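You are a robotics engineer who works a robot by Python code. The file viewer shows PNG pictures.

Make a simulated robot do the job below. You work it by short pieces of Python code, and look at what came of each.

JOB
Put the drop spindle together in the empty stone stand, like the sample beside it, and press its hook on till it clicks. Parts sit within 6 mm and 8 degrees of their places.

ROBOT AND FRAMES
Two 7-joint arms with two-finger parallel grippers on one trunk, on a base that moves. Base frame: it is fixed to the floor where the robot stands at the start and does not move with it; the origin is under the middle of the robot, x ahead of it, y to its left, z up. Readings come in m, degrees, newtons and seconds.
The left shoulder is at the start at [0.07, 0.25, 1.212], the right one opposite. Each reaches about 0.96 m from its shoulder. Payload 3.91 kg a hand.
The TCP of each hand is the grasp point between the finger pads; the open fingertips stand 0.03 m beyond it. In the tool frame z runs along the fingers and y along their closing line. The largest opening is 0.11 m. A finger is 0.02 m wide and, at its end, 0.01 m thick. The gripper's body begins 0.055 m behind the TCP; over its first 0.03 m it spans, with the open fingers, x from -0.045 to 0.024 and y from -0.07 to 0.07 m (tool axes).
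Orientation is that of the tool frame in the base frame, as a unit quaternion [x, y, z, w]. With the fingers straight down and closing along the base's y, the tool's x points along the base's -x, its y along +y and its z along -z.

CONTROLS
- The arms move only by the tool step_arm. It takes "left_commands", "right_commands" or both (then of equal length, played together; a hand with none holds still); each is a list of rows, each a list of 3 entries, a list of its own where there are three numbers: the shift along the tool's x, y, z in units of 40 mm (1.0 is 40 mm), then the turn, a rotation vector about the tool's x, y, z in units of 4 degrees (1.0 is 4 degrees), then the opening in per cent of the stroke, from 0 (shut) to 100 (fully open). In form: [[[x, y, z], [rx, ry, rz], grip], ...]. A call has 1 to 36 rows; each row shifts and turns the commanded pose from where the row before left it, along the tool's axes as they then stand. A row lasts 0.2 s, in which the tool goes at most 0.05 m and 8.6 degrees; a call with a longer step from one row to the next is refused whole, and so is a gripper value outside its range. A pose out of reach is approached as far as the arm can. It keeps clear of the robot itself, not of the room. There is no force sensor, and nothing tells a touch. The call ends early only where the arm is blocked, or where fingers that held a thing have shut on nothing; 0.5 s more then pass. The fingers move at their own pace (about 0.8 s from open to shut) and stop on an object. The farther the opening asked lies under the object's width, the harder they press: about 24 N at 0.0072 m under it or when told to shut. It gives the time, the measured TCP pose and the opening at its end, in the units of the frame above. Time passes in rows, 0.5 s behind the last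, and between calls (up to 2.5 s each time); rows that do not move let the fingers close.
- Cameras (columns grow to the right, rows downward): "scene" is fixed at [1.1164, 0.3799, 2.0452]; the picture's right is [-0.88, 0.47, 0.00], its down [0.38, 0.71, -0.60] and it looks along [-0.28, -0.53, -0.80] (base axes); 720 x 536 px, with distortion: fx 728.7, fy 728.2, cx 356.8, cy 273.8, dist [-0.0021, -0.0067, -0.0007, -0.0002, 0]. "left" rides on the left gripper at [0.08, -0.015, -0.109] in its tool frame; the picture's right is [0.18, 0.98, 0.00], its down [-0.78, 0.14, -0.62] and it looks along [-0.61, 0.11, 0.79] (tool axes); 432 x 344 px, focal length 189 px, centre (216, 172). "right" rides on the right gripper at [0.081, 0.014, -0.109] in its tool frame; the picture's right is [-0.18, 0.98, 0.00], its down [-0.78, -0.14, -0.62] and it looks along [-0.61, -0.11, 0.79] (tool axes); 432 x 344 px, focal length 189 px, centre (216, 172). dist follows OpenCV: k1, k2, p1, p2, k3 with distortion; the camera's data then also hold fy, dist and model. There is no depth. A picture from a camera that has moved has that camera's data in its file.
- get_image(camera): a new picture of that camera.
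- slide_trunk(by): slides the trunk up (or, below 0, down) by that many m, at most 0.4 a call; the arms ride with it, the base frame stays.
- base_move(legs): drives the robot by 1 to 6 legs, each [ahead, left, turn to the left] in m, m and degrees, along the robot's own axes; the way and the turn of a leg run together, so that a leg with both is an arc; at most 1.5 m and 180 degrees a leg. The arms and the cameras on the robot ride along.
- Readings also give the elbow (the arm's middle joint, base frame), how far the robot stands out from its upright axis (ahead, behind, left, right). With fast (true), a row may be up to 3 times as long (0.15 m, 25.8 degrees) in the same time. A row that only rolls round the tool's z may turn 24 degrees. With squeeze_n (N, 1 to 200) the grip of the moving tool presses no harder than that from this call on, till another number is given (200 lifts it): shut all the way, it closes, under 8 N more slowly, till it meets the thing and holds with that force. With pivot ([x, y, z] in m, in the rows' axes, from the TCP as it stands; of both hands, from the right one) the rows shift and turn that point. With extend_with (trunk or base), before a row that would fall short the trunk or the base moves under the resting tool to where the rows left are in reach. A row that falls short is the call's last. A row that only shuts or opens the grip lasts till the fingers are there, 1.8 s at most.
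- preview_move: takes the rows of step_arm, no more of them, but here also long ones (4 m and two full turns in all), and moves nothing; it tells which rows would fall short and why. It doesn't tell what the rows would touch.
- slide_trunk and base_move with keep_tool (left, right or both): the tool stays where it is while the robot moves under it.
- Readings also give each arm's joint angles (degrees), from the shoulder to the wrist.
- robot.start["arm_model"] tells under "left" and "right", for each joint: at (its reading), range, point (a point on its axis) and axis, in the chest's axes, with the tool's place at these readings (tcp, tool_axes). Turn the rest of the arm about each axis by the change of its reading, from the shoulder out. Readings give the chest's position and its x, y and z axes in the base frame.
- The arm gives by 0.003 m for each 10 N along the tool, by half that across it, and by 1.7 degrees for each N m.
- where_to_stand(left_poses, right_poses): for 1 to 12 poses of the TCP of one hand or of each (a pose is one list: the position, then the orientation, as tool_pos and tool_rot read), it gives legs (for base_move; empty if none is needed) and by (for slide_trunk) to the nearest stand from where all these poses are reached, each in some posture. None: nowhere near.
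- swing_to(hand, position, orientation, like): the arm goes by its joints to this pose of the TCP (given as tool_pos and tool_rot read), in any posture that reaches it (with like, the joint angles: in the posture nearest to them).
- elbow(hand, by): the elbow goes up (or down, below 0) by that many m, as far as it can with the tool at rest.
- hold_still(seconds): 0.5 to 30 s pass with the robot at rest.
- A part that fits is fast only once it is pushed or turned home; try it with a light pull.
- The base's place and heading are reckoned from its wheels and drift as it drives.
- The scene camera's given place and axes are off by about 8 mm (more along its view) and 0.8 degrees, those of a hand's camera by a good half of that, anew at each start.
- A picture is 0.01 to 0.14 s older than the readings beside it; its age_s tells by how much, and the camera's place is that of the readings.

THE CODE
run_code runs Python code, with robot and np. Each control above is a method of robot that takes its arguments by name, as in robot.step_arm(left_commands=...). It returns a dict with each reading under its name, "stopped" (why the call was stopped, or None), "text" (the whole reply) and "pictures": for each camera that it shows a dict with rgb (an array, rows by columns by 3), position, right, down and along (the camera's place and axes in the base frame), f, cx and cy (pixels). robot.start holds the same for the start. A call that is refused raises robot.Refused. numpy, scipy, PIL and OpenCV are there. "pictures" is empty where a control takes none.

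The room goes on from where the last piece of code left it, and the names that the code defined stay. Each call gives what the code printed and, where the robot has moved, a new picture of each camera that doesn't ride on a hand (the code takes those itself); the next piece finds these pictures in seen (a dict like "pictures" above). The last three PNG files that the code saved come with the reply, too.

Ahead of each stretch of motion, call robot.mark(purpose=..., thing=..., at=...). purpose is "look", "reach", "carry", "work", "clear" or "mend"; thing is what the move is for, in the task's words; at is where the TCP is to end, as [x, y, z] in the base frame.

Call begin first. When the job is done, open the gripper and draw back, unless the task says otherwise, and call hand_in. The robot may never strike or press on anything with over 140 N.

Request:
begin()

```text
The code runs in /workdir/runs/start0.
t: 0.0
left_tool_pos: [0.5713, 0.0834, 1.2072]
left_tool_rot: [0.0, 1.0, 0.0, 0.0]
left_gripper_width: 0.1099
left_joint angles: [98.3, 25.7, -73.1, 93.8, -80.8, 109.7, -109.2]
left_elbow: [0.4332, 0.4025, 1.2735]
right_tool_pos: [0.4831, -0.3994, 1.1444]
right_tool_rot: [0.0, 1.0, 0.001, 0.0]
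right_gripper_width: 0.1099
right_joint angles: [73.3, 68.8, -49.3, 114.3, -85.1, 115.1, -135.6]
right_elbow: [0.2272, -0.6168, 1.1775]
trunk travel left (down, up): [-0.647, 0.293]
robot x, y, heading: [0.0, -0.0008, -0.0]
stands out: [0.622, 0.29, 0.483, 0.701]
chest position: [0.0056, -0.0009, 1.212]
chest axes: [[1.0, 0.0, -0.0038], [0.0, 1.0, 0.0011], [0.0038, -0.0011, 1.0]]
at 0 s; pictures: scene
```

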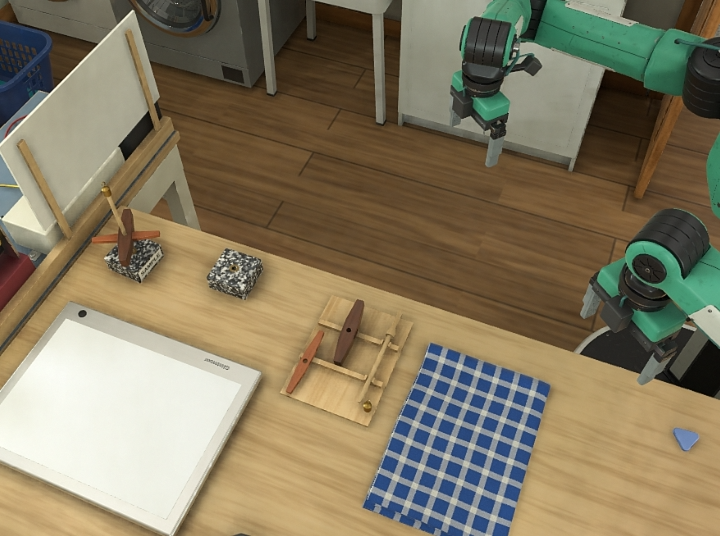

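```python
from PIL import Image
import cv2, json
print(robot.start.keys())
print(robot.start['text'])
print(robot.start['arm_model'])
P=robot.start['pictures']['scene']
print({k:v for k,v in P.items() if k!='rgb'})
im=P['rgb']
def crop(im,x0,y0,x1,y1,s,name):
    c=cv2.resize(im[y0:y1,x0:x1],None,fx=s,fy=s,interpolation=cv2.INTER_CUBIC)
    Image.fromarray(c).save(name)
crop(im,70,165,290,315,5,'a.png')
crop(im,265,280,435,440,6,'b.png')
L=robot.get_image(camera='left');R=robot.get_image(camera='right')
print(L['text'])
Image.fromarray(np.hstack([L['pictures']['left']['rgb'],R['pictures']['right']['rgb']])).resize((1728,688)).save('c.png')
```

```text
dict_keys(['stopped', 'text', 't', 'left_tool_pos', 'left_tool_rot', 'left_gripper_width', 'left_joint angles', 'left_elbow', 'right_tool_pos', 'right_tool_rot', 'right_gripper_width', 'right_joint angles', 'right_elbow', 'trunk travel left (down, up)', 'robot x, y, heading', 'stands out', 'chest position', 'chest axes', 'pictures', 'arm_model'])
t: 0.0
left_tool_pos: [0.5713, 0.0834, 1.2072]
left_tool_rot: [0.0, 1.0, 0.0, 0.0]
left_gripper_width: 0.1099
left_joint angles: [98.3, 25.7, -73.1, 93.8, -80.8, 109.7, -109.2]
left_elbow: [0.4332, 0.4025, 1.2735]
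right_tool_pos: [0.4831, -0.3994, 1.1444]
right_tool_rot: [0.0, 1.0, 0.001, 0.0]
right_gripper_width: 0.1099
right_joint angles: [73.3, 68.8, -49.3, 114.3, -85.1, 115.1, -135.6]
right_elbow: [0.2272, -0.6168, 1.1775]
trunk travel left (down, up): [-0.647, 0.293]
robot x, y, heading: [0.0, -0.0008, -0.0]
stands out: [0.622, 0.29, 0.483, 0.701]
chest position: [0.0056, -0.0009, 1.212]
chest axes: [[1.0, 0.0, -0.0038], [0.0, 1.0, 0.0011], [0.0038, -0.0011, 1.0]]
{'left': {'at': [98.3, 25.7, -73.09, 93.81, -80.82, 109.68, -109.18], 'range': [[-66.0, 170.0], [-23.0, 147.0], [-147.0, 147.0], [2.0, 144.0], [-164.0, 164.0], [-115.0, 115.0], [-172.0, 172.0]], 'point': [[0.0654, 0.1758, 0.0004], [0.0654, 0.2514, 0.0003], [0.1724, 0.3034, 0.0163], [0.4292, 0.4077, 0.0605], [0.4839, 0.31, 0.1039], [0.5612, 0.0864, 0.1896], [0.5615, 0.0863, 0.1346]], 'axis': [[0.0, -1.0, 0.0011], [-0.1481, 0.0011, 0.989], [-0.8911, -0.4338, -0.133], [0.2665, -0.2632, -0.9272], [-0.3071, 0.8886, -0.3406], [0.9444, 0.3287, 0.006], [-0.007, 0.0018, 1.0]], 'slides': [False, False, False, False, False, False, False], 'tcp': [0.5625, 0.086, -0.0004], 'tool_axes': [[-1.0, -0.0001, -0.007], [-0.0001, 1.0, -0.0018], [0.007, -0.0018, -1.0]]}, 'right': {'at': [73.31, 68.84, -49.33, 114.34, -85.09, 115.13, -135.59], 'range': [[-66.0, 170.0], [-23.0, 147.0], [-147.0, 147.0], [2.0, 144.0], [-164.0, 164.0], [-115.0, 115.0], [-172.0, 172.0]], 'point': [[0.0654, -0.173, 0.0008], [0.0654, -0.2486, 0.0009], [0.107, -0.3605, -0.0113], [0.2212, -0.6162, -0.0312], [0.3108, -0.5558, 0.0212], [0.4728, -0.3962, 0.1289], [0.4731, -0.3963, 0.0739]], 'axis': [[0.0, -1.0, 0.0011], [-0.2836, -0.0011, -0.9589], [0.3462, -0.9327, -0.1013], [-0.3678, -0.2342, 0.8999], [0.6437, 0.6343, 0.4282], [-0.7002, 0.7139, -0.0051], [0.0063, -0.001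, -1.0]], 'slides': [False, False, False, False, False, False, False], 'tcp': [0.4739, -0.3964, -0.0611], 'tool_axes': [[-1.0, -0.0005, -0.0063], [-0.0005, 1.0, -0.001], [0.0063, -0.001, -1.0]]}}
{'position': array([1.1164, 0.3799, 2.0452]), 'right': array([-0.8813,  0.4725,  0.    ]), 'down': array([ 0.3782,  0.7056, -0.5992]), 'along': array([-0.2831, -0.5281, -0.8006]), 'f': 728.7, 'cx': 356.8, 'cy': 273.8, 'fy': 728.2, 'dist': array([-0.0021, -0.0067, -0.0007, -0.0002,  0.    ]), 'model': 'radial', 'age_s': 0.116}
taken
at 0 s; pictures: a.png, b.png, c.png
```

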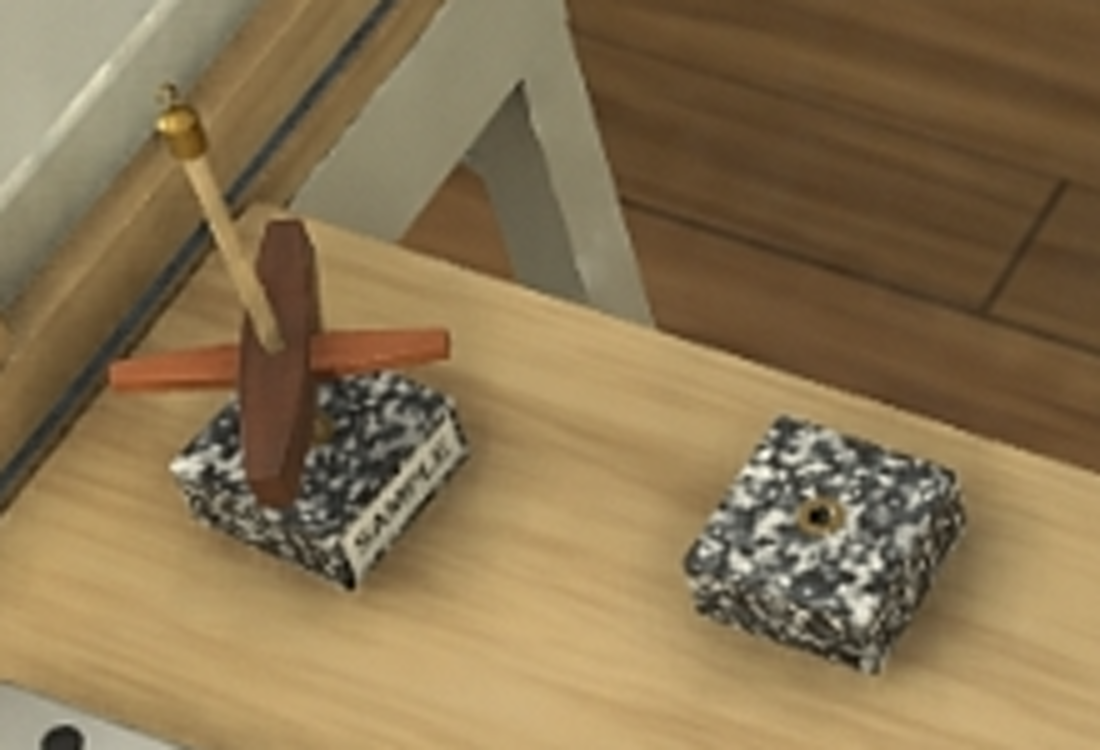

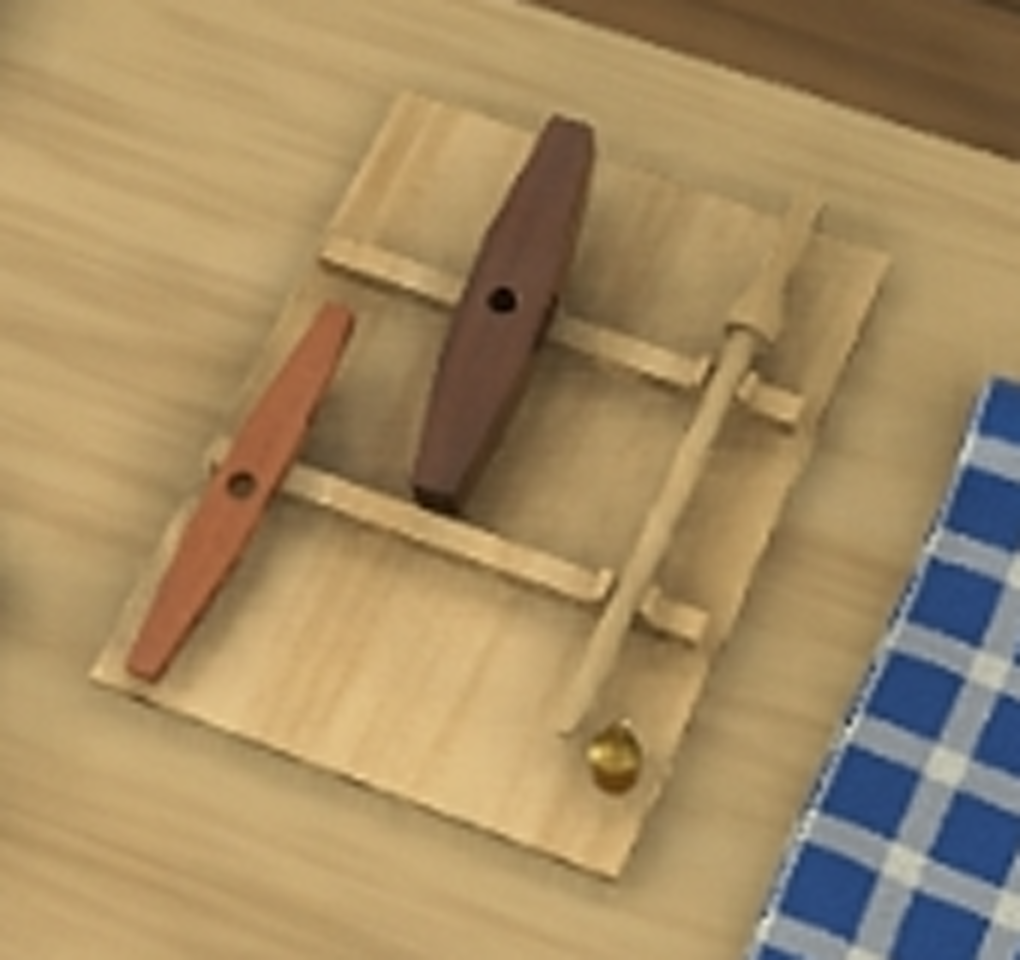

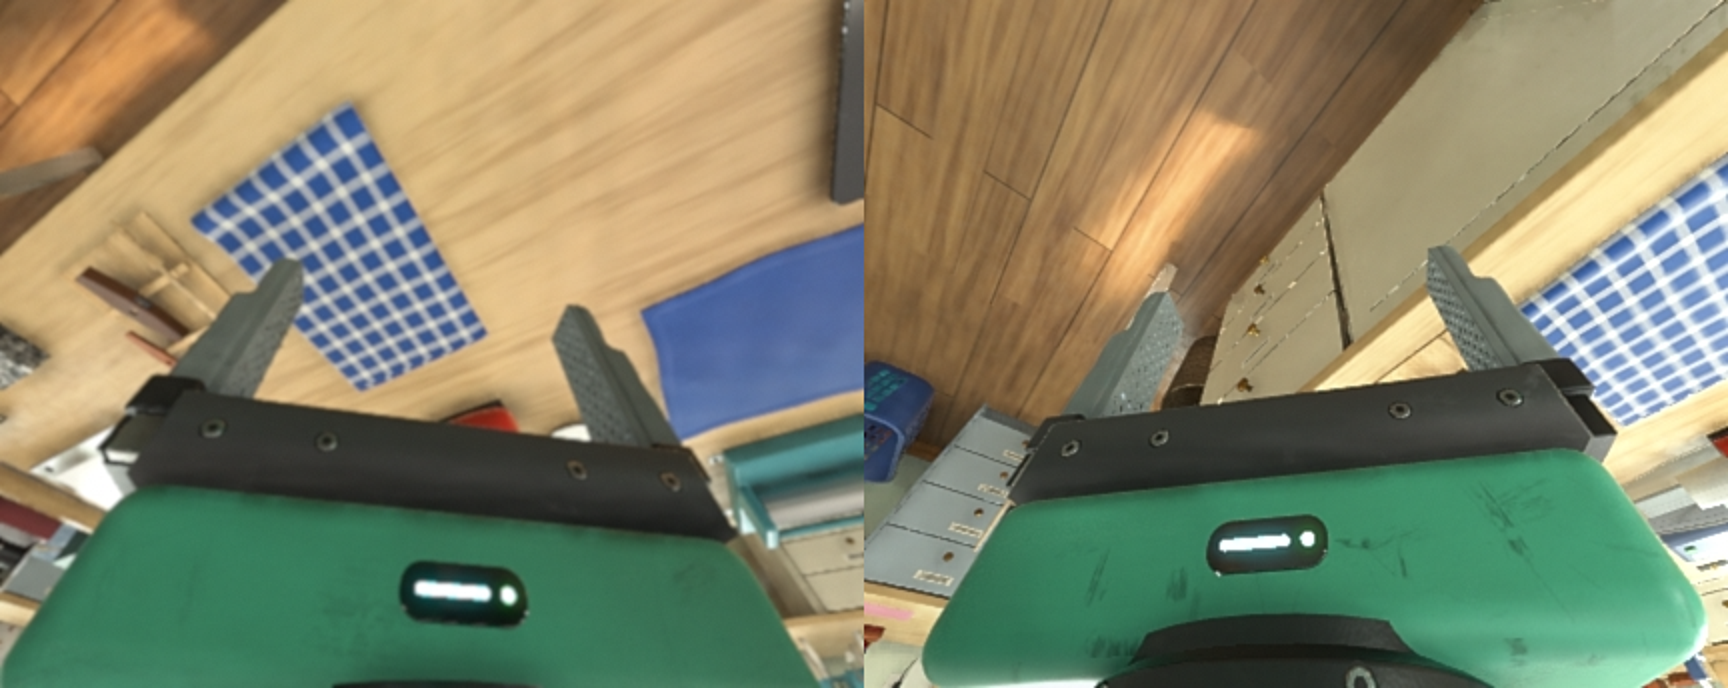

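```python
from scipy.spatial.transform import Rotation as Rot
np.set_printoptions(precision=4,suppress=True,linewidth=150)
S0=robot.start['pictures']['scene']; L0=L['pictures']['left']; R0=R['pictures']['right']
print({k:v for k,v in L0.items() if k!='rgb'});print({k:v for k,v in R0.items() if k!='rgb'})
def K(P): return np.array([[P['f'],0,P['cx']],[0,P.get('fy',P['f']),P['cy']],[0,0,1.]])
def ray(P,u,v):
    d=np.array(P.get('dist',np.zeros(5)),float)
    x,y=cv2.undistortPoints(np.array([[[u,v]]],float),K(P),d)[0,0]
    r=np.array(P['right'])*x+np.array(P['down'])*y+np.array(P['along'])
    return np.array(P['position']),r/np.linalg.norm(r)
def proj(P,X):
    X=np.atleast_2d(X).astype(float)
    M=np.array([P['right'],P['down'],P['along']]);c=(X-P['position'])@M.T
    d=np.array(P.get('dist',np.zeros(5)),float)
    return cv2.projectPoints(c,np.zeros(3),np.zeros(3),K(P),d)[0][:,0]
def onz(P,u,v,z):
    o,r=ray(P,u,v);return o+r*(z-o[2])/r[2]
def tri(obs):
    A=np.zeros((3,3));b=np.zeros(3)
    for P,u,v in obs:
        o,r=ray(P,u,v);M=np.eye(3)-np.outer(r,r);A+=M;b+=M@o
    X=np.linalg.solve(A,b)
    return X,[np.round(proj(P,X)[0]-[u,v],1) for P,u,v in obs]
for a,b in [((549,384),(175,52)),((430,343),(96,109)),((364,506),(181,195))]:
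    print(tri([(S0,*a),(L0,*b)]))
def gcrop(im,x0,y0,x1,y1,s,name=None,step=10,pts=None):
    c=cv2.resize(im[y0:y1,x0:x1],None,fx=s,fy=s,interpolation=cv2.INTER_CUBIC).copy()
    for x in range((x0+step-1)//step*step,x1,step):
        X=int((x-x0+.5)*s);cv2.line(c,(X,0),(X,8),(255,255,255),1);cv2.putText(c,str(x),(X-12,20),0,.4,(255,255,255),1)
    for y in range((y0+step-1)//step*step,y1,step):
        Y=int((y-y0+.5)*s);cv2.line(c,(0,Y),(8,Y),(255,255,255),1);cv2.putText(c,str(y),(10,Y+4),0,.4,(255,255,255),1)
    if pts is not None:
        for p in pts:
            cv2.circle(c,(int(round((p[0]-x0+.5)*s-.5)),int(round((p[1]-y0+.5)*s-.5))),2,(0,255,255),-1)
    if name: Image.fromarray(c).save(name)
    return c
gcrop(L0['rgb'],0,80,140,220,7,'a.png');
gcrop(R0['rgb'],200,120,400,240,6,'b.png');
```

```text
{'position': array([0.4914, 0.0675, 1.3163]), 'right': array([-0.178 ,  0.9841,  0.0009]), 'down': array([0.7755, 0.1398, 0.6158]), 'along': array([ 0.6058,  0.1103, -0.788 ]), 'f': 188.9, 'cx': 216.0, 'cy': 172.0, 'age_s': 0.116}
{'position': array([ 0.4024, -0.3847,  1.2542]), 'right': array([0.1775, 0.9841, 0.0019]), 'down': array([ 0.7762, -0.1412,  0.6145]), 'along': array([ 0.6049, -0.1076, -0.789 ]), 'f': 188.9, 'cx': 216.0, 'cy': 172.0, 'age_s': 0.1}
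(array([0.5411, 0.0057, 0.926 ]), [array([-0.8, -0.8]), array([ 1. , -0.1])])
(array([ 0.676 , -0.1605,  0.9184]), [array([0.5, 1.5]), array([-1.5, -0.1])])
(array([0.9189, 0.0356, 0.9004]), [array([-0.1, -0.1]), array([ 0., -0.])])
at 0 s; pictures: a.png, b.png
```

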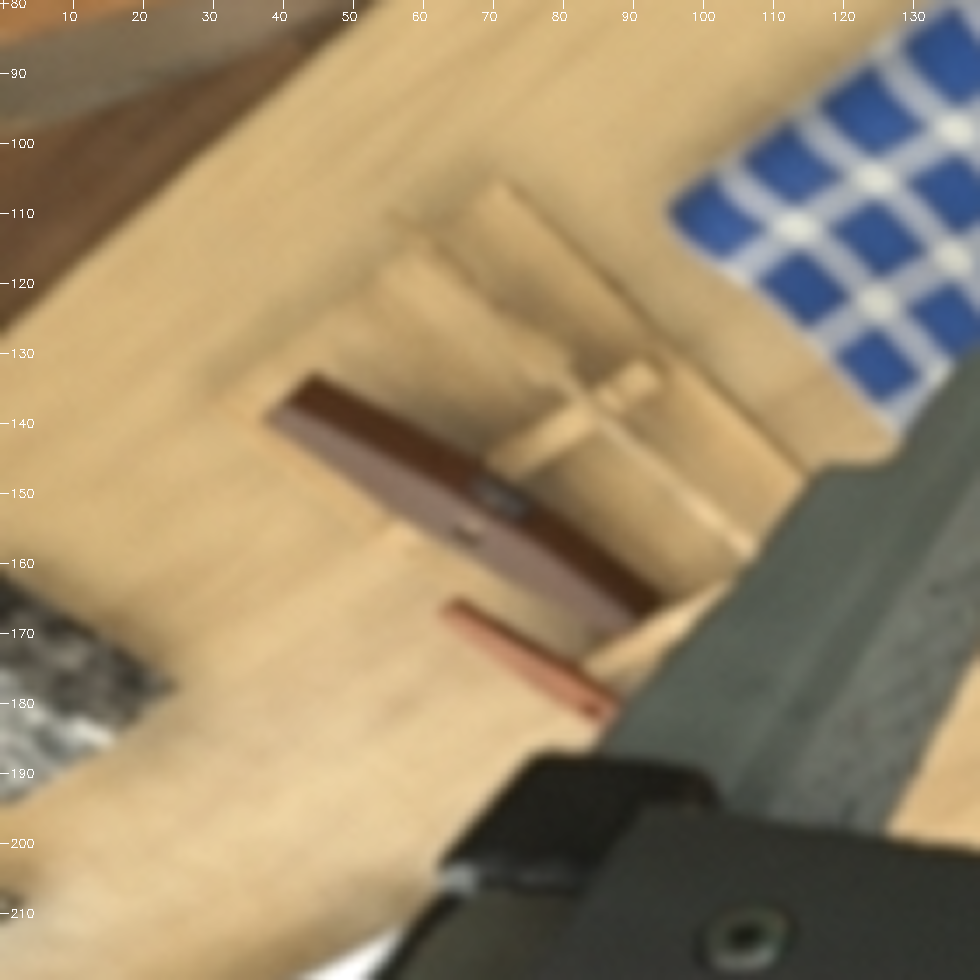

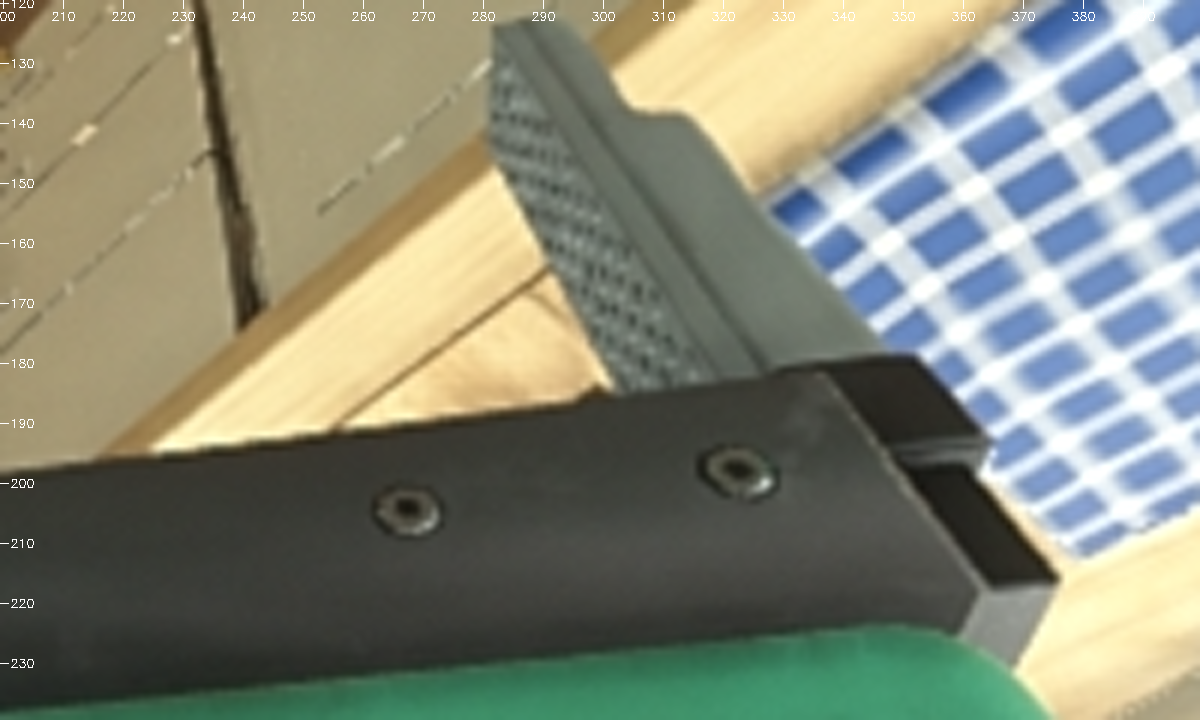

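```python
# average multiple scene pictures to reduce grain
def avg(cam,n=6):
    ps=[robot.get_image(camera=cam)['pictures'][cam] for i in range(n)]
    P=dict(ps[-1]);P['rgb']=np.mean([p['rgb'].astype(float) for p in ps],0).round().astype(np.uint8);return P
a=robot.get_image(camera='scene');b=robot.get_image(camera='scene')
print(np.abs(a['pictures']['scene']['rgb'].astype(int)-b['pictures']['scene']['rgb']).mean(), a.keys())
for a in [[(S0,430,343),(L0,95,109.5),(R0,326.5,155)],[(S0,364,506),(L0,181,195),(R0,380,212.5)],[(S0,348.2,329.5),(L0,66.3,155.8)],[(S0,304.7,360.3),(L0,85,181)],[(S0,413,322),(L0,71,105)]]:
    print(tri(a))
zt=0.912
for n,p,z in [('stand hole',(233.6,267.6),zt+.035),('sample base',(133.5,250.5),zt+.035),('tray c1',(332,295),zt),('c2',(413,322),zt),('c3',(367,426),zt),('c4',(280,392),zt),('edge1',(122,205),zt),('edge2',(719,400),zt),
 ('thick hole',(348.2,329.5),zt+.04),('thick e1',(360,299.5),zt+.04),('thick e2',(337,361),zt+.04),('thin hole',(304.7,360.3),zt+.03),('thin e1',(321.5,331),zt+.03),('thin e2',(288.5,392),zt+.03),('shaft bot',(399.5,312),zt+.03),('shaft collar',(389.5,335),zt+.03),('shaft top',(358.5,402),zt+.03),('hook',(367,406),zt+.015)]:
    print(n,onz(S0,*p,z))
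def ortho(P,z,x0,x1,y0,y1,res=0.001):
    xs=np.arange(x1,x0,-res);ys=np.arange(y1,y0,-res)
    Y,X=np.meshgrid(ys,xs);pts=np.stack([X.ravel(),Y.ravel(),np.full(X.size,z)],1)
    uv=proj(P,pts).reshape(X.shape+(2,)).astype(np.float32)
    return cv2.remap(P['rgb'],uv[...,0],uv[...,1],cv2.INTER_CUBIC)
o=ortho(S0,zt,0.2,1.4,-0.9,0.4,0.00125)
Image.fromarray(o).save('a.png')
gcrop(S0['rgb'],80,170,180,290,9,'b.png');
gcrop(S0['rgb'],275,290,420,430,7,'c.png');
```

```text
0.7985895176893312 dict_keys(['stopped', 'text', 'taken', 'pictures'])
(array([ 0.6763, -0.1737,  0.8986]), [array([-4.3,  1.7]), array([-2.3, -4.7]), array([3.5, 1.1])])
(array([0.924 , 0.0293, 0.8872]), [array([-4.8,  0.8]), array([-1.4, -2.1]), array([4.3, 0.2])])
(array([ 0.7986, -0.2439,  0.9374]), [array([0.4, 2. ]), array([-1.9, -0. ])])
(array([ 0.8916, -0.2318,  0.9212]), [array([0.6, 2.3]), array([-1.8,  0.1])])
(array([ 0.6787, -0.215 ,  0.9135]), [array([0.5, 2.1]), array([-2.3, -0.3])])
stand hole [ 0.9268 -0.4677  0.947 ]
sample base [ 1.0811 -0.5974  0.947 ]
tray c1 [ 0.781  -0.3455  0.912 ]
c2 [ 0.6767 -0.2201  0.912 ]
c3 [ 0.8516 -0.0777  0.912 ]
c4 [ 0.9539 -0.2048  0.912 ]
edge1 [ 1.0633 -0.7578  0.912 ]
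edge2 [0.2945 0.1667 0.912 ]
thick hole [ 0.8016 -0.2396  0.952 ]
thick e1 [ 0.7524 -0.2868  0.952 ]
thick e2 [ 0.8484 -0.1921  0.952 ]
thin hole [ 0.8948 -0.225   0.942 ]
thin e1 [ 0.8422 -0.265   0.942 ]
thin e2 [ 0.9455 -0.1826  0.942 ]
shaft bot [ 0.6989 -0.2345  0.942 ]
shaft collar [ 0.7393 -0.2003  0.942 ]
shaft top [ 0.8503 -0.1104  0.942 ]
hook [ 0.8376 -0.1037  0.927 ]
at 0 s; pictures: a.png, b.png, c.png
```

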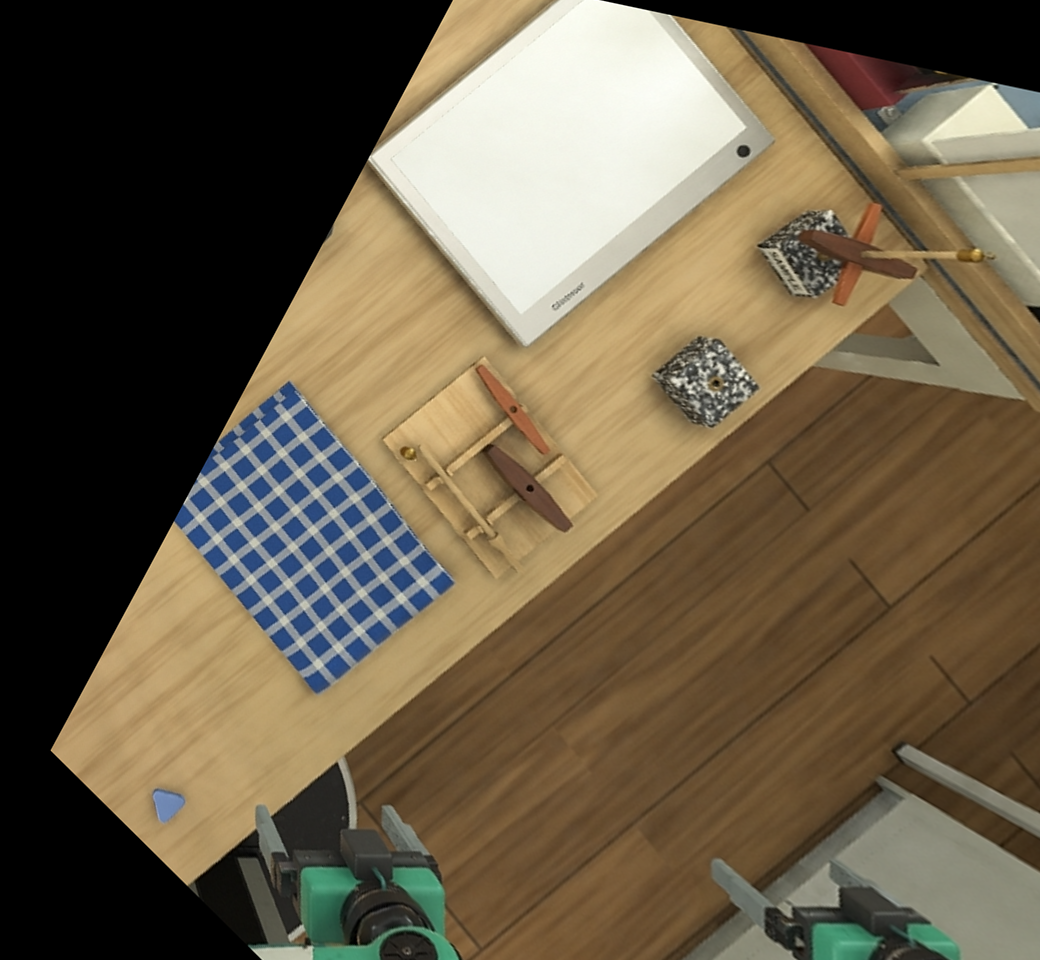

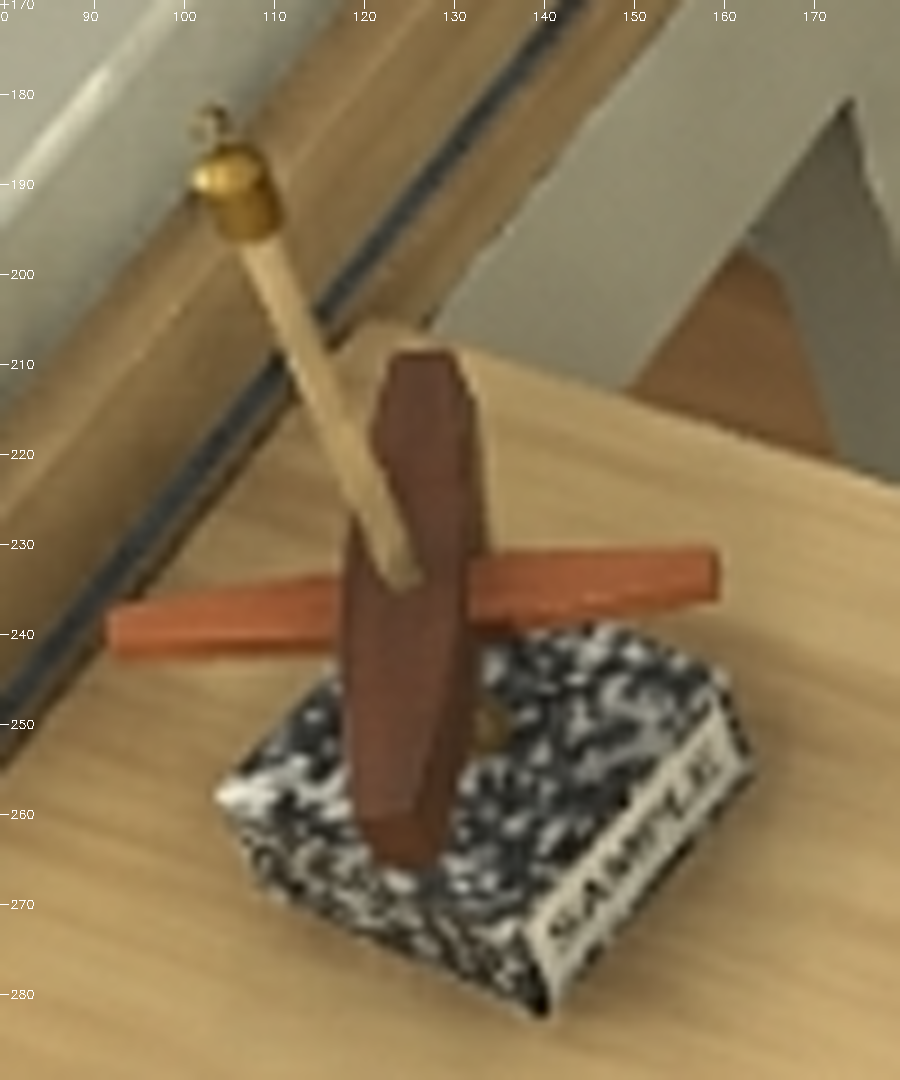

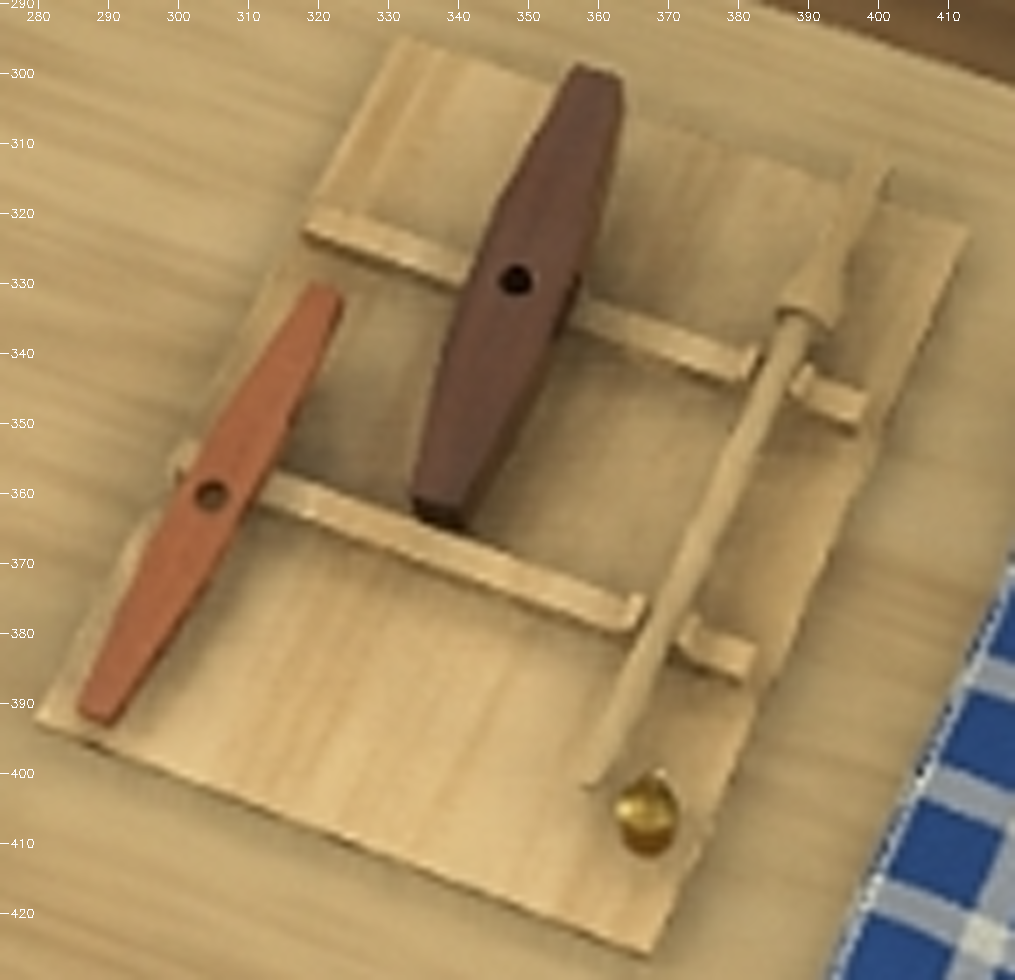

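```python
th=np.radians(39.7); N=np.array([np.cos(th),np.sin(th),0]);T=np.array([-np.sin(th),np.cos(th),0]);Z=np.array([0,0,1.])
def nt(p): return np.array([p@N,p@T,p[2]])
for n,p in [('cab l',(398,125)),('cab r',(573,170)),('leg1',(381,124)),('leg2',(271,93)),('washer',(252,87)),('wood',(638,198)),('base edge',(575,352)),('base edge2',(608,327))]:
    X=onz(S0,*p,0 if 'base' not in n else 0.25);print(n,X,nt(X))
o=ortho(S0,0,-0.8,1.6,-2.2,0.6,0.0028).copy()
def px(x,y): return (int((0.6-y)/0.0028),int((1.6-x)/0.0028))
cv2.circle(o,px(0,0),int(.29/.0028),(255,0,0),2)
cv2.line(o,px(.2945,.1667),px(1.0633,-.7578),(255,255,0),2)
c=-0.12*N-0.8*T
cv2.circle(o,px(*c[:2]),int(.29/.0028),(0,255,0),2)
Image.fromarray(o).save('a.png')
gcrop(S0['rgb'],360,0,720,420,3,'b.png',step=20);
Image.fromarray(R0['rgb']).resize((1296,1032),Image.BICUBIC).save('c.png')
```

```text
cab l [-0.1206 -1.5668  0.    ] [-1.0936 -1.1285  0.    ]
cab r [-0.5952 -1.0168  0.    ] [-1.1074 -0.4021  0.    ]
leg1 [-0.0616 -1.6053  0.    ] [-1.0728 -1.1958  0.    ]
leg2 [ 0.2592 -2.0008  0.    ] [-1.0786 -1.705   0.    ]
washer [ 0.3154 -2.0763  0.    ] [-1.0836 -1.799   0.    ]
wood [-0.7196 -0.781   0.    ] [-1.0525 -0.1413  0.    ]
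base edge [ 0.0653 -0.2648  0.25  ] [-0.1189 -0.2454  0.25  ]
base edge2 [-0.0729 -0.2865  0.25  ] [-0.2391 -0.1739  0.25  ]
at 0 s; pictures: a.png, b.png, c.png
```

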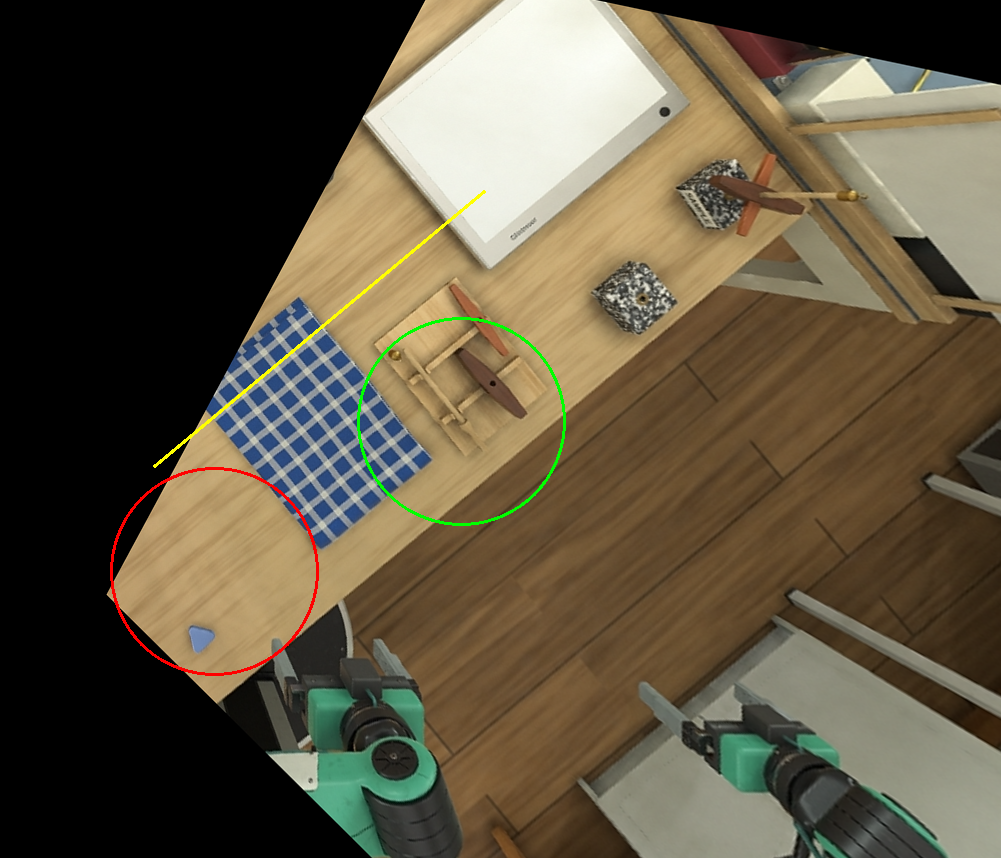

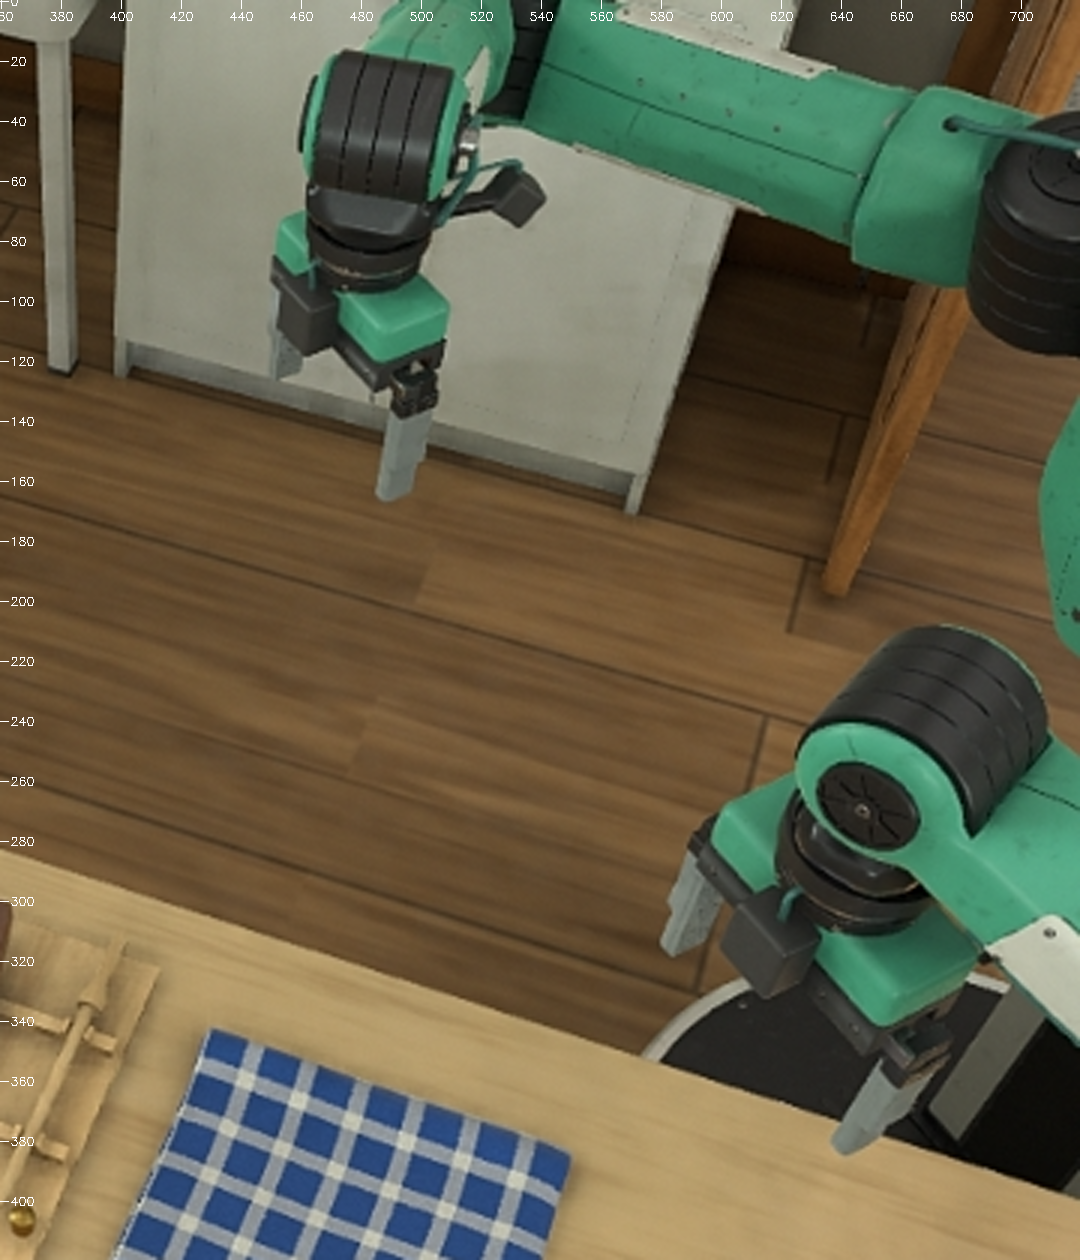

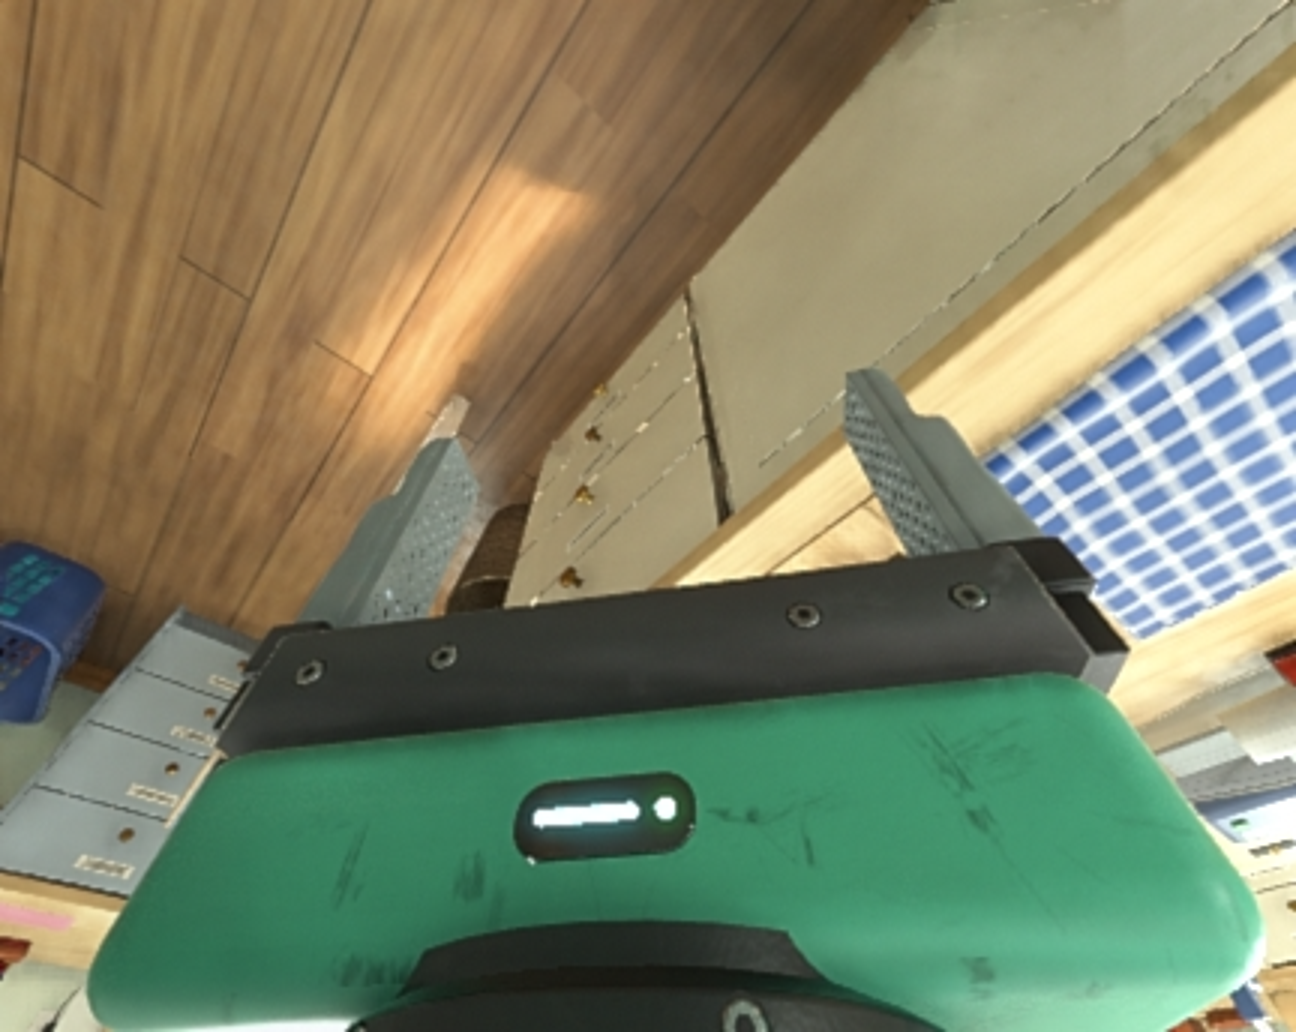

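```python
gcrop(S0['rgb'],0,0,260,380,3,'a.png',step=20);
for p in [(178,135),(170,118),(0,350),(135,10),(0,145),(160,115),(50,230),(195,230),(178,150)]:
    print(p,[nt(onz(S0,*p,z)) for z in (0.4,0.75,0.92,1.2)])
print('foot',nt(onz(R0,152,133,0)))
print('cab bottom',nt(onz(R0,230,92,0)),nt(onz(R0,308,2,0)),nt(onz(R0,183,147,0)))
print('drawers',nt(onz(R0,60,203,0)))
Image.fromarray(L0['rgb']).resize((1296,1032),Image.BICUBIC).save('c.png')
```

```text
(178, 135) [array([-0.3464, -1.6436,  0.4   ]), array([-0.0383, -1.3835,  0.75  ]), array([ 0.1113, -1.2571,  0.92  ]), array([ 0.3577, -1.049 ,  1.2   ])]
(170, 118) [array([-0.4087, -1.7111,  0.4   ]), array([-0.0874, -1.4366,  0.75  ]), array([ 0.0687, -1.3033,  0.92  ]), array([ 0.3257, -1.0837,  1.2   ])]
(0, 350) [array([ 0.5434, -1.6553,  0.4   ]), array([ 0.6622, -1.3927,  0.75  ]), array([ 0.7199, -1.2651,  0.92  ]), array([ 0.8149, -1.055 ,  1.2   ])]
(135, 10) [array([-0.8978, -2.1591,  0.4   ]), array([-0.4725, -1.7893,  0.75  ]), array([-0.2659, -1.6097,  0.92  ]), array([ 0.0744, -1.3139,  1.2   ])]
(0, 145) [array([-0.0872, -2.1559,  0.4   ]), array([ 0.1657, -1.7868,  0.75  ]), array([ 0.2886, -1.6075,  0.92  ]), array([ 0.4909, -1.3122,  1.2   ])]
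(160, 115) [array([-0.4091, -1.7501,  0.4   ]), array([-0.0877, -1.4673,  0.75  ]), array([ 0.0684, -1.33  ,  0.92  ]), array([ 0.3255, -1.1037,  1.2   ])]
(50, 230) [array([ 0.1523, -1.7844,  0.4   ]), array([ 0.3542, -1.4943,  0.75  ]), array([ 0.4523, -1.3534,  0.92  ]), array([ 0.6139, -1.1214,  1.2   ])]
(195, 230) [array([-0.0091, -1.3876,  0.4   ]), array([ 0.2272, -1.1819,  0.75  ]), array([ 0.342, -1.082,  0.92 ]), array([ 0.531 , -0.9175,  1.2   ])]
(178, 150) [array([-0.2848, -1.6074,  0.4   ]), array([ 0.0101, -1.355 ,  0.75  ]), array([ 0.1534, -1.2324,  0.92  ]), array([ 0.3893, -1.0304,  1.2   ])]
foot [ 0.1087 -1.3228  0.    ]
cab bottom [ 0.3492 -0.7509  0.    ] [ 0.3566 -0.1899  0.    ] [ 0.3461 -1.2757  0.    ]
drawers [-0.2126 -2.5533  0.    ]
at 0 s; pictures: a.png, c.png
```

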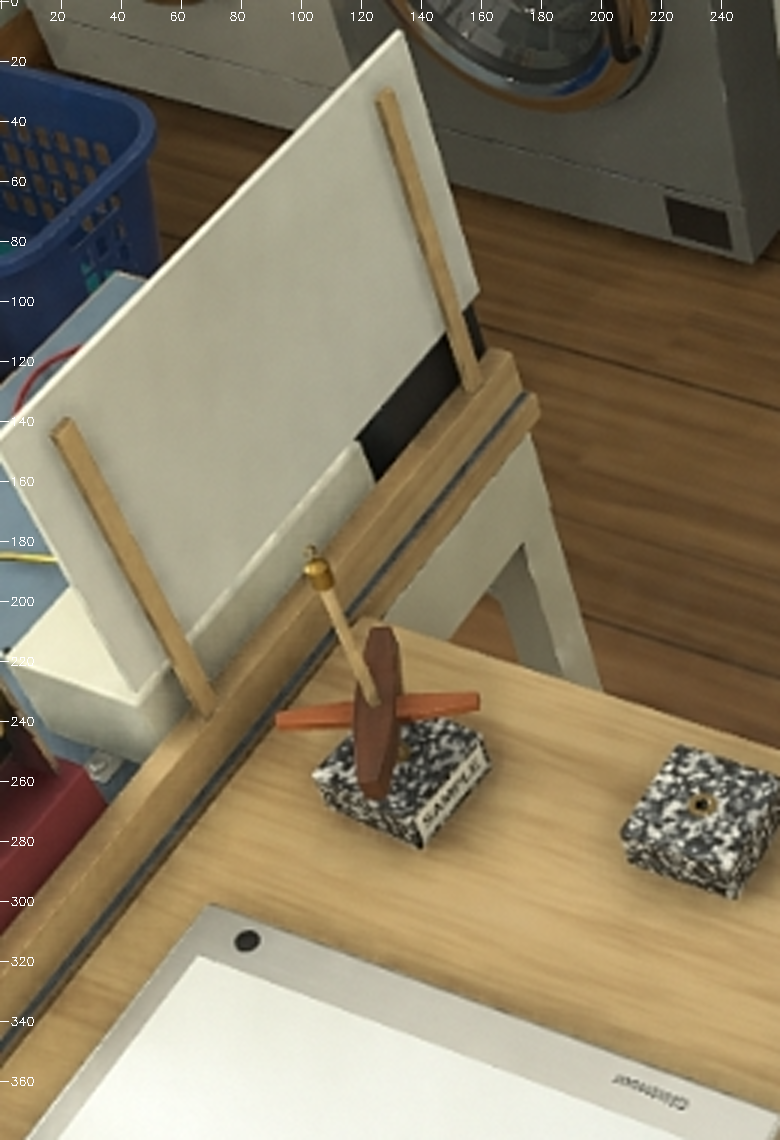

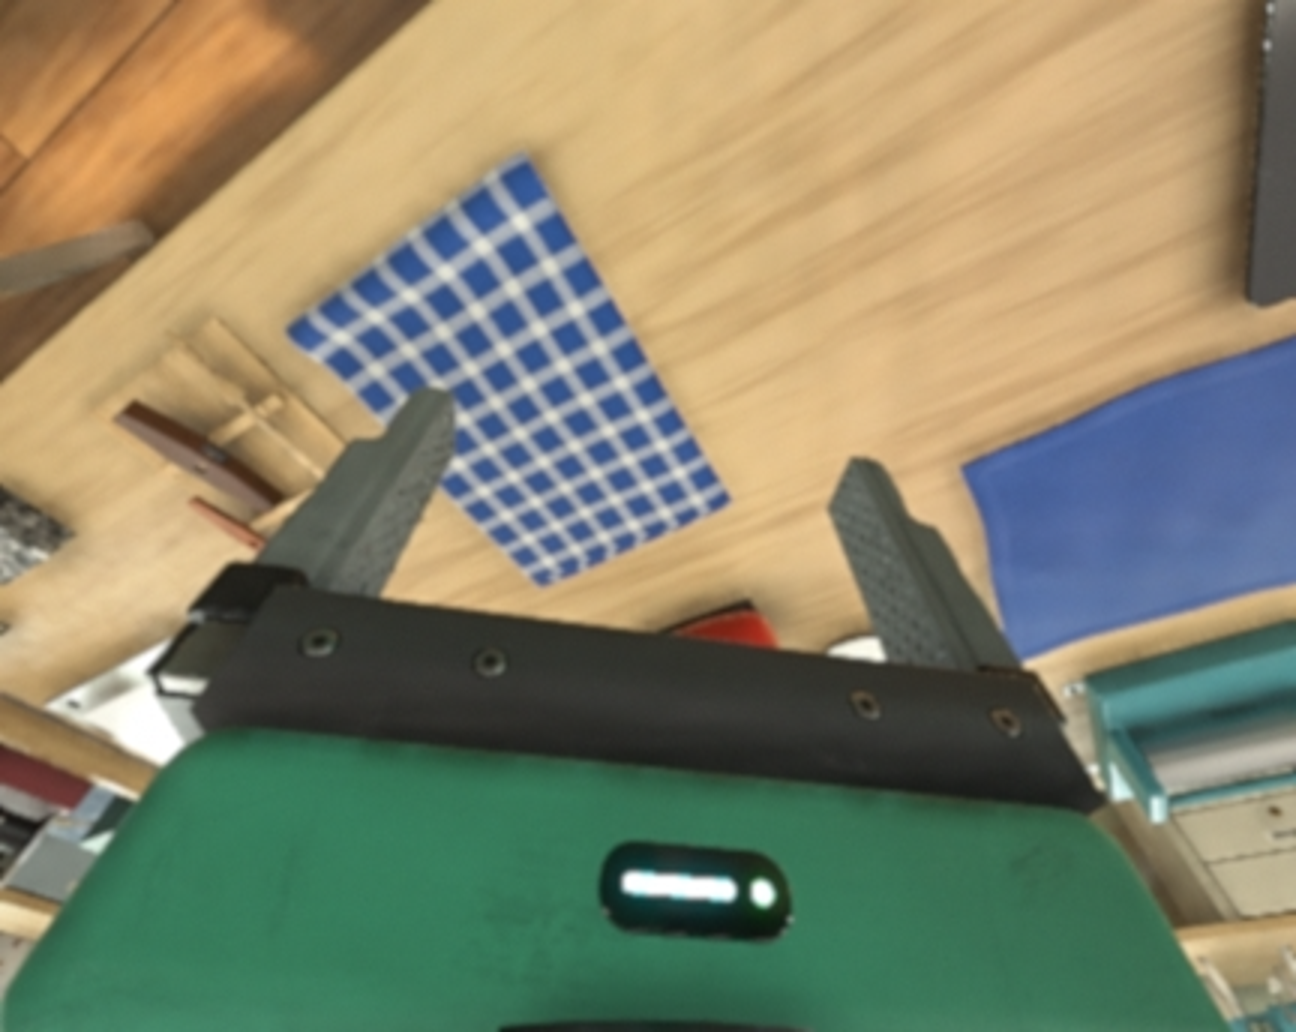

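```python
AM=robot.start['arm_model']
def fk(hand,q):
    m=AM[hand];R=np.eye(3);p=np.zeros(3);pts=[]
    for i in range(7):
        a=np.array(m['axis'][i]);a=a/np.linalg.norm(a);c=np.array(m['point'][i])
        pts.append(R@c+p)
        Ri=Rot.from_rotvec(a*np.radians(q[i]-m['at'][i])).as_matrix()
        p=p+R@(c-Ri@c);R=R@Ri
    return R@np.array(m['tcp'])+p,R@np.array(m['tool_axes']).T,np.array(pts)
print(fk('left',[0]*7));print(fk('right',[0]*7))
r=robot.preview_move(right_commands=[[[0,0,0],[0,0,22.5],100],[[0,0,0],[0,0,22.5],100],[[0,0,0],[0,10,0],100]])
print(r)
r=robot.preview_move(left_commands=[[[0,0,0],[0,0,-22.5],100],[[0,0,0],[0,0,-22.5],100],[[0,0,0],[0,10,0],100]])
print(r)
def tool_ray(P,pos,R,u,v):
    o,r=ray(P,u,v);return R.T@(o-pos),R.T@r
Rl=Rot.from_quat(robot.start['left_tool_rot']).as_matrix();pl=np.array(robot.start['left_tool_pos'])
for u,v in [(97,196),(345,227),(75,243),(362,272),(3,330),(430,330)]:
    o,r=tool_ray(L0,pl,Rl,u,v);print(o+r*(0.022-o[0])/r[0])
for u,v in [(150,132),(138,131),(284,153),(294,153),(115,148),(311,176)]:
    o,r=tool_ray(L0,pl,Rl,u,v);print(o+r*(0.008-o[0])/r[0])
```

```text
(array([ 0.0691,  0.2502, -0.9597]), array([[-1.    , -0.0001,  0.004 ],
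       [-0.0001,  1.    , -0.0011],
       [-0.004 , -0.0011, -1.    ]]), array([[ 0.0654,  0.1758,  0.0004],
       [ 0.0654,  0.2514,  0.0003],
       [ 0.0659,  0.2512, -0.1197],
       [ 0.0868,  0.2509, -0.3996],
       [ 0.0673,  0.2507, -0.5181],
       [ 0.0682,  0.2504, -0.7697],
       [ 0.0685,  0.2504, -0.8247]]))
(array([ 0.0691, -0.2496, -0.9592]), array([[-1.    ,  0.0004,  0.0038],
       [ 0.0004,  1.    , -0.0012],
       [-0.0038, -0.0012, -1.    ]]), array([[ 0.0654, -0.173 ,  0.0008],
       [ 0.0654, -0.2486,  0.0009],
       [ 0.0658, -0.2487, -0.1191],
       [ 0.0869, -0.249 , -0.3991],
       [ 0.0674, -0.2491, -0.5176],
       [ 0.0684, -0.2494, -0.7692],
       [ 0.0686, -0.2495, -0.8242]]))
{'stopped': None, 'text': 'every row is in reach', 'every row is in reach': '', 'pictures': {}}
{'stopped': None, 'text': 'every row is in reach', 'every row is in reach': '', 'pictures': {}}
[ 0.022  -0.0508 -0.0587]
[ 0.022   0.0512 -0.0595]
[ 0.022  -0.048  -0.0778]
[ 0.022   0.0464 -0.0787]
[ 0.022  -0.051  -0.0982]
[ 0.022   0.0579 -0.0941]
[ 0.008  -0.0535  0.022 ]
[ 0.008  -0.0618  0.0206]
[0.008  0.0539 0.0226]
[0.008  0.0636 0.0254]
[ 0.008  -0.0677 -0.0057]
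[ 0.008   0.0662 -0.0046]
at 0 s; pictures: scene
```

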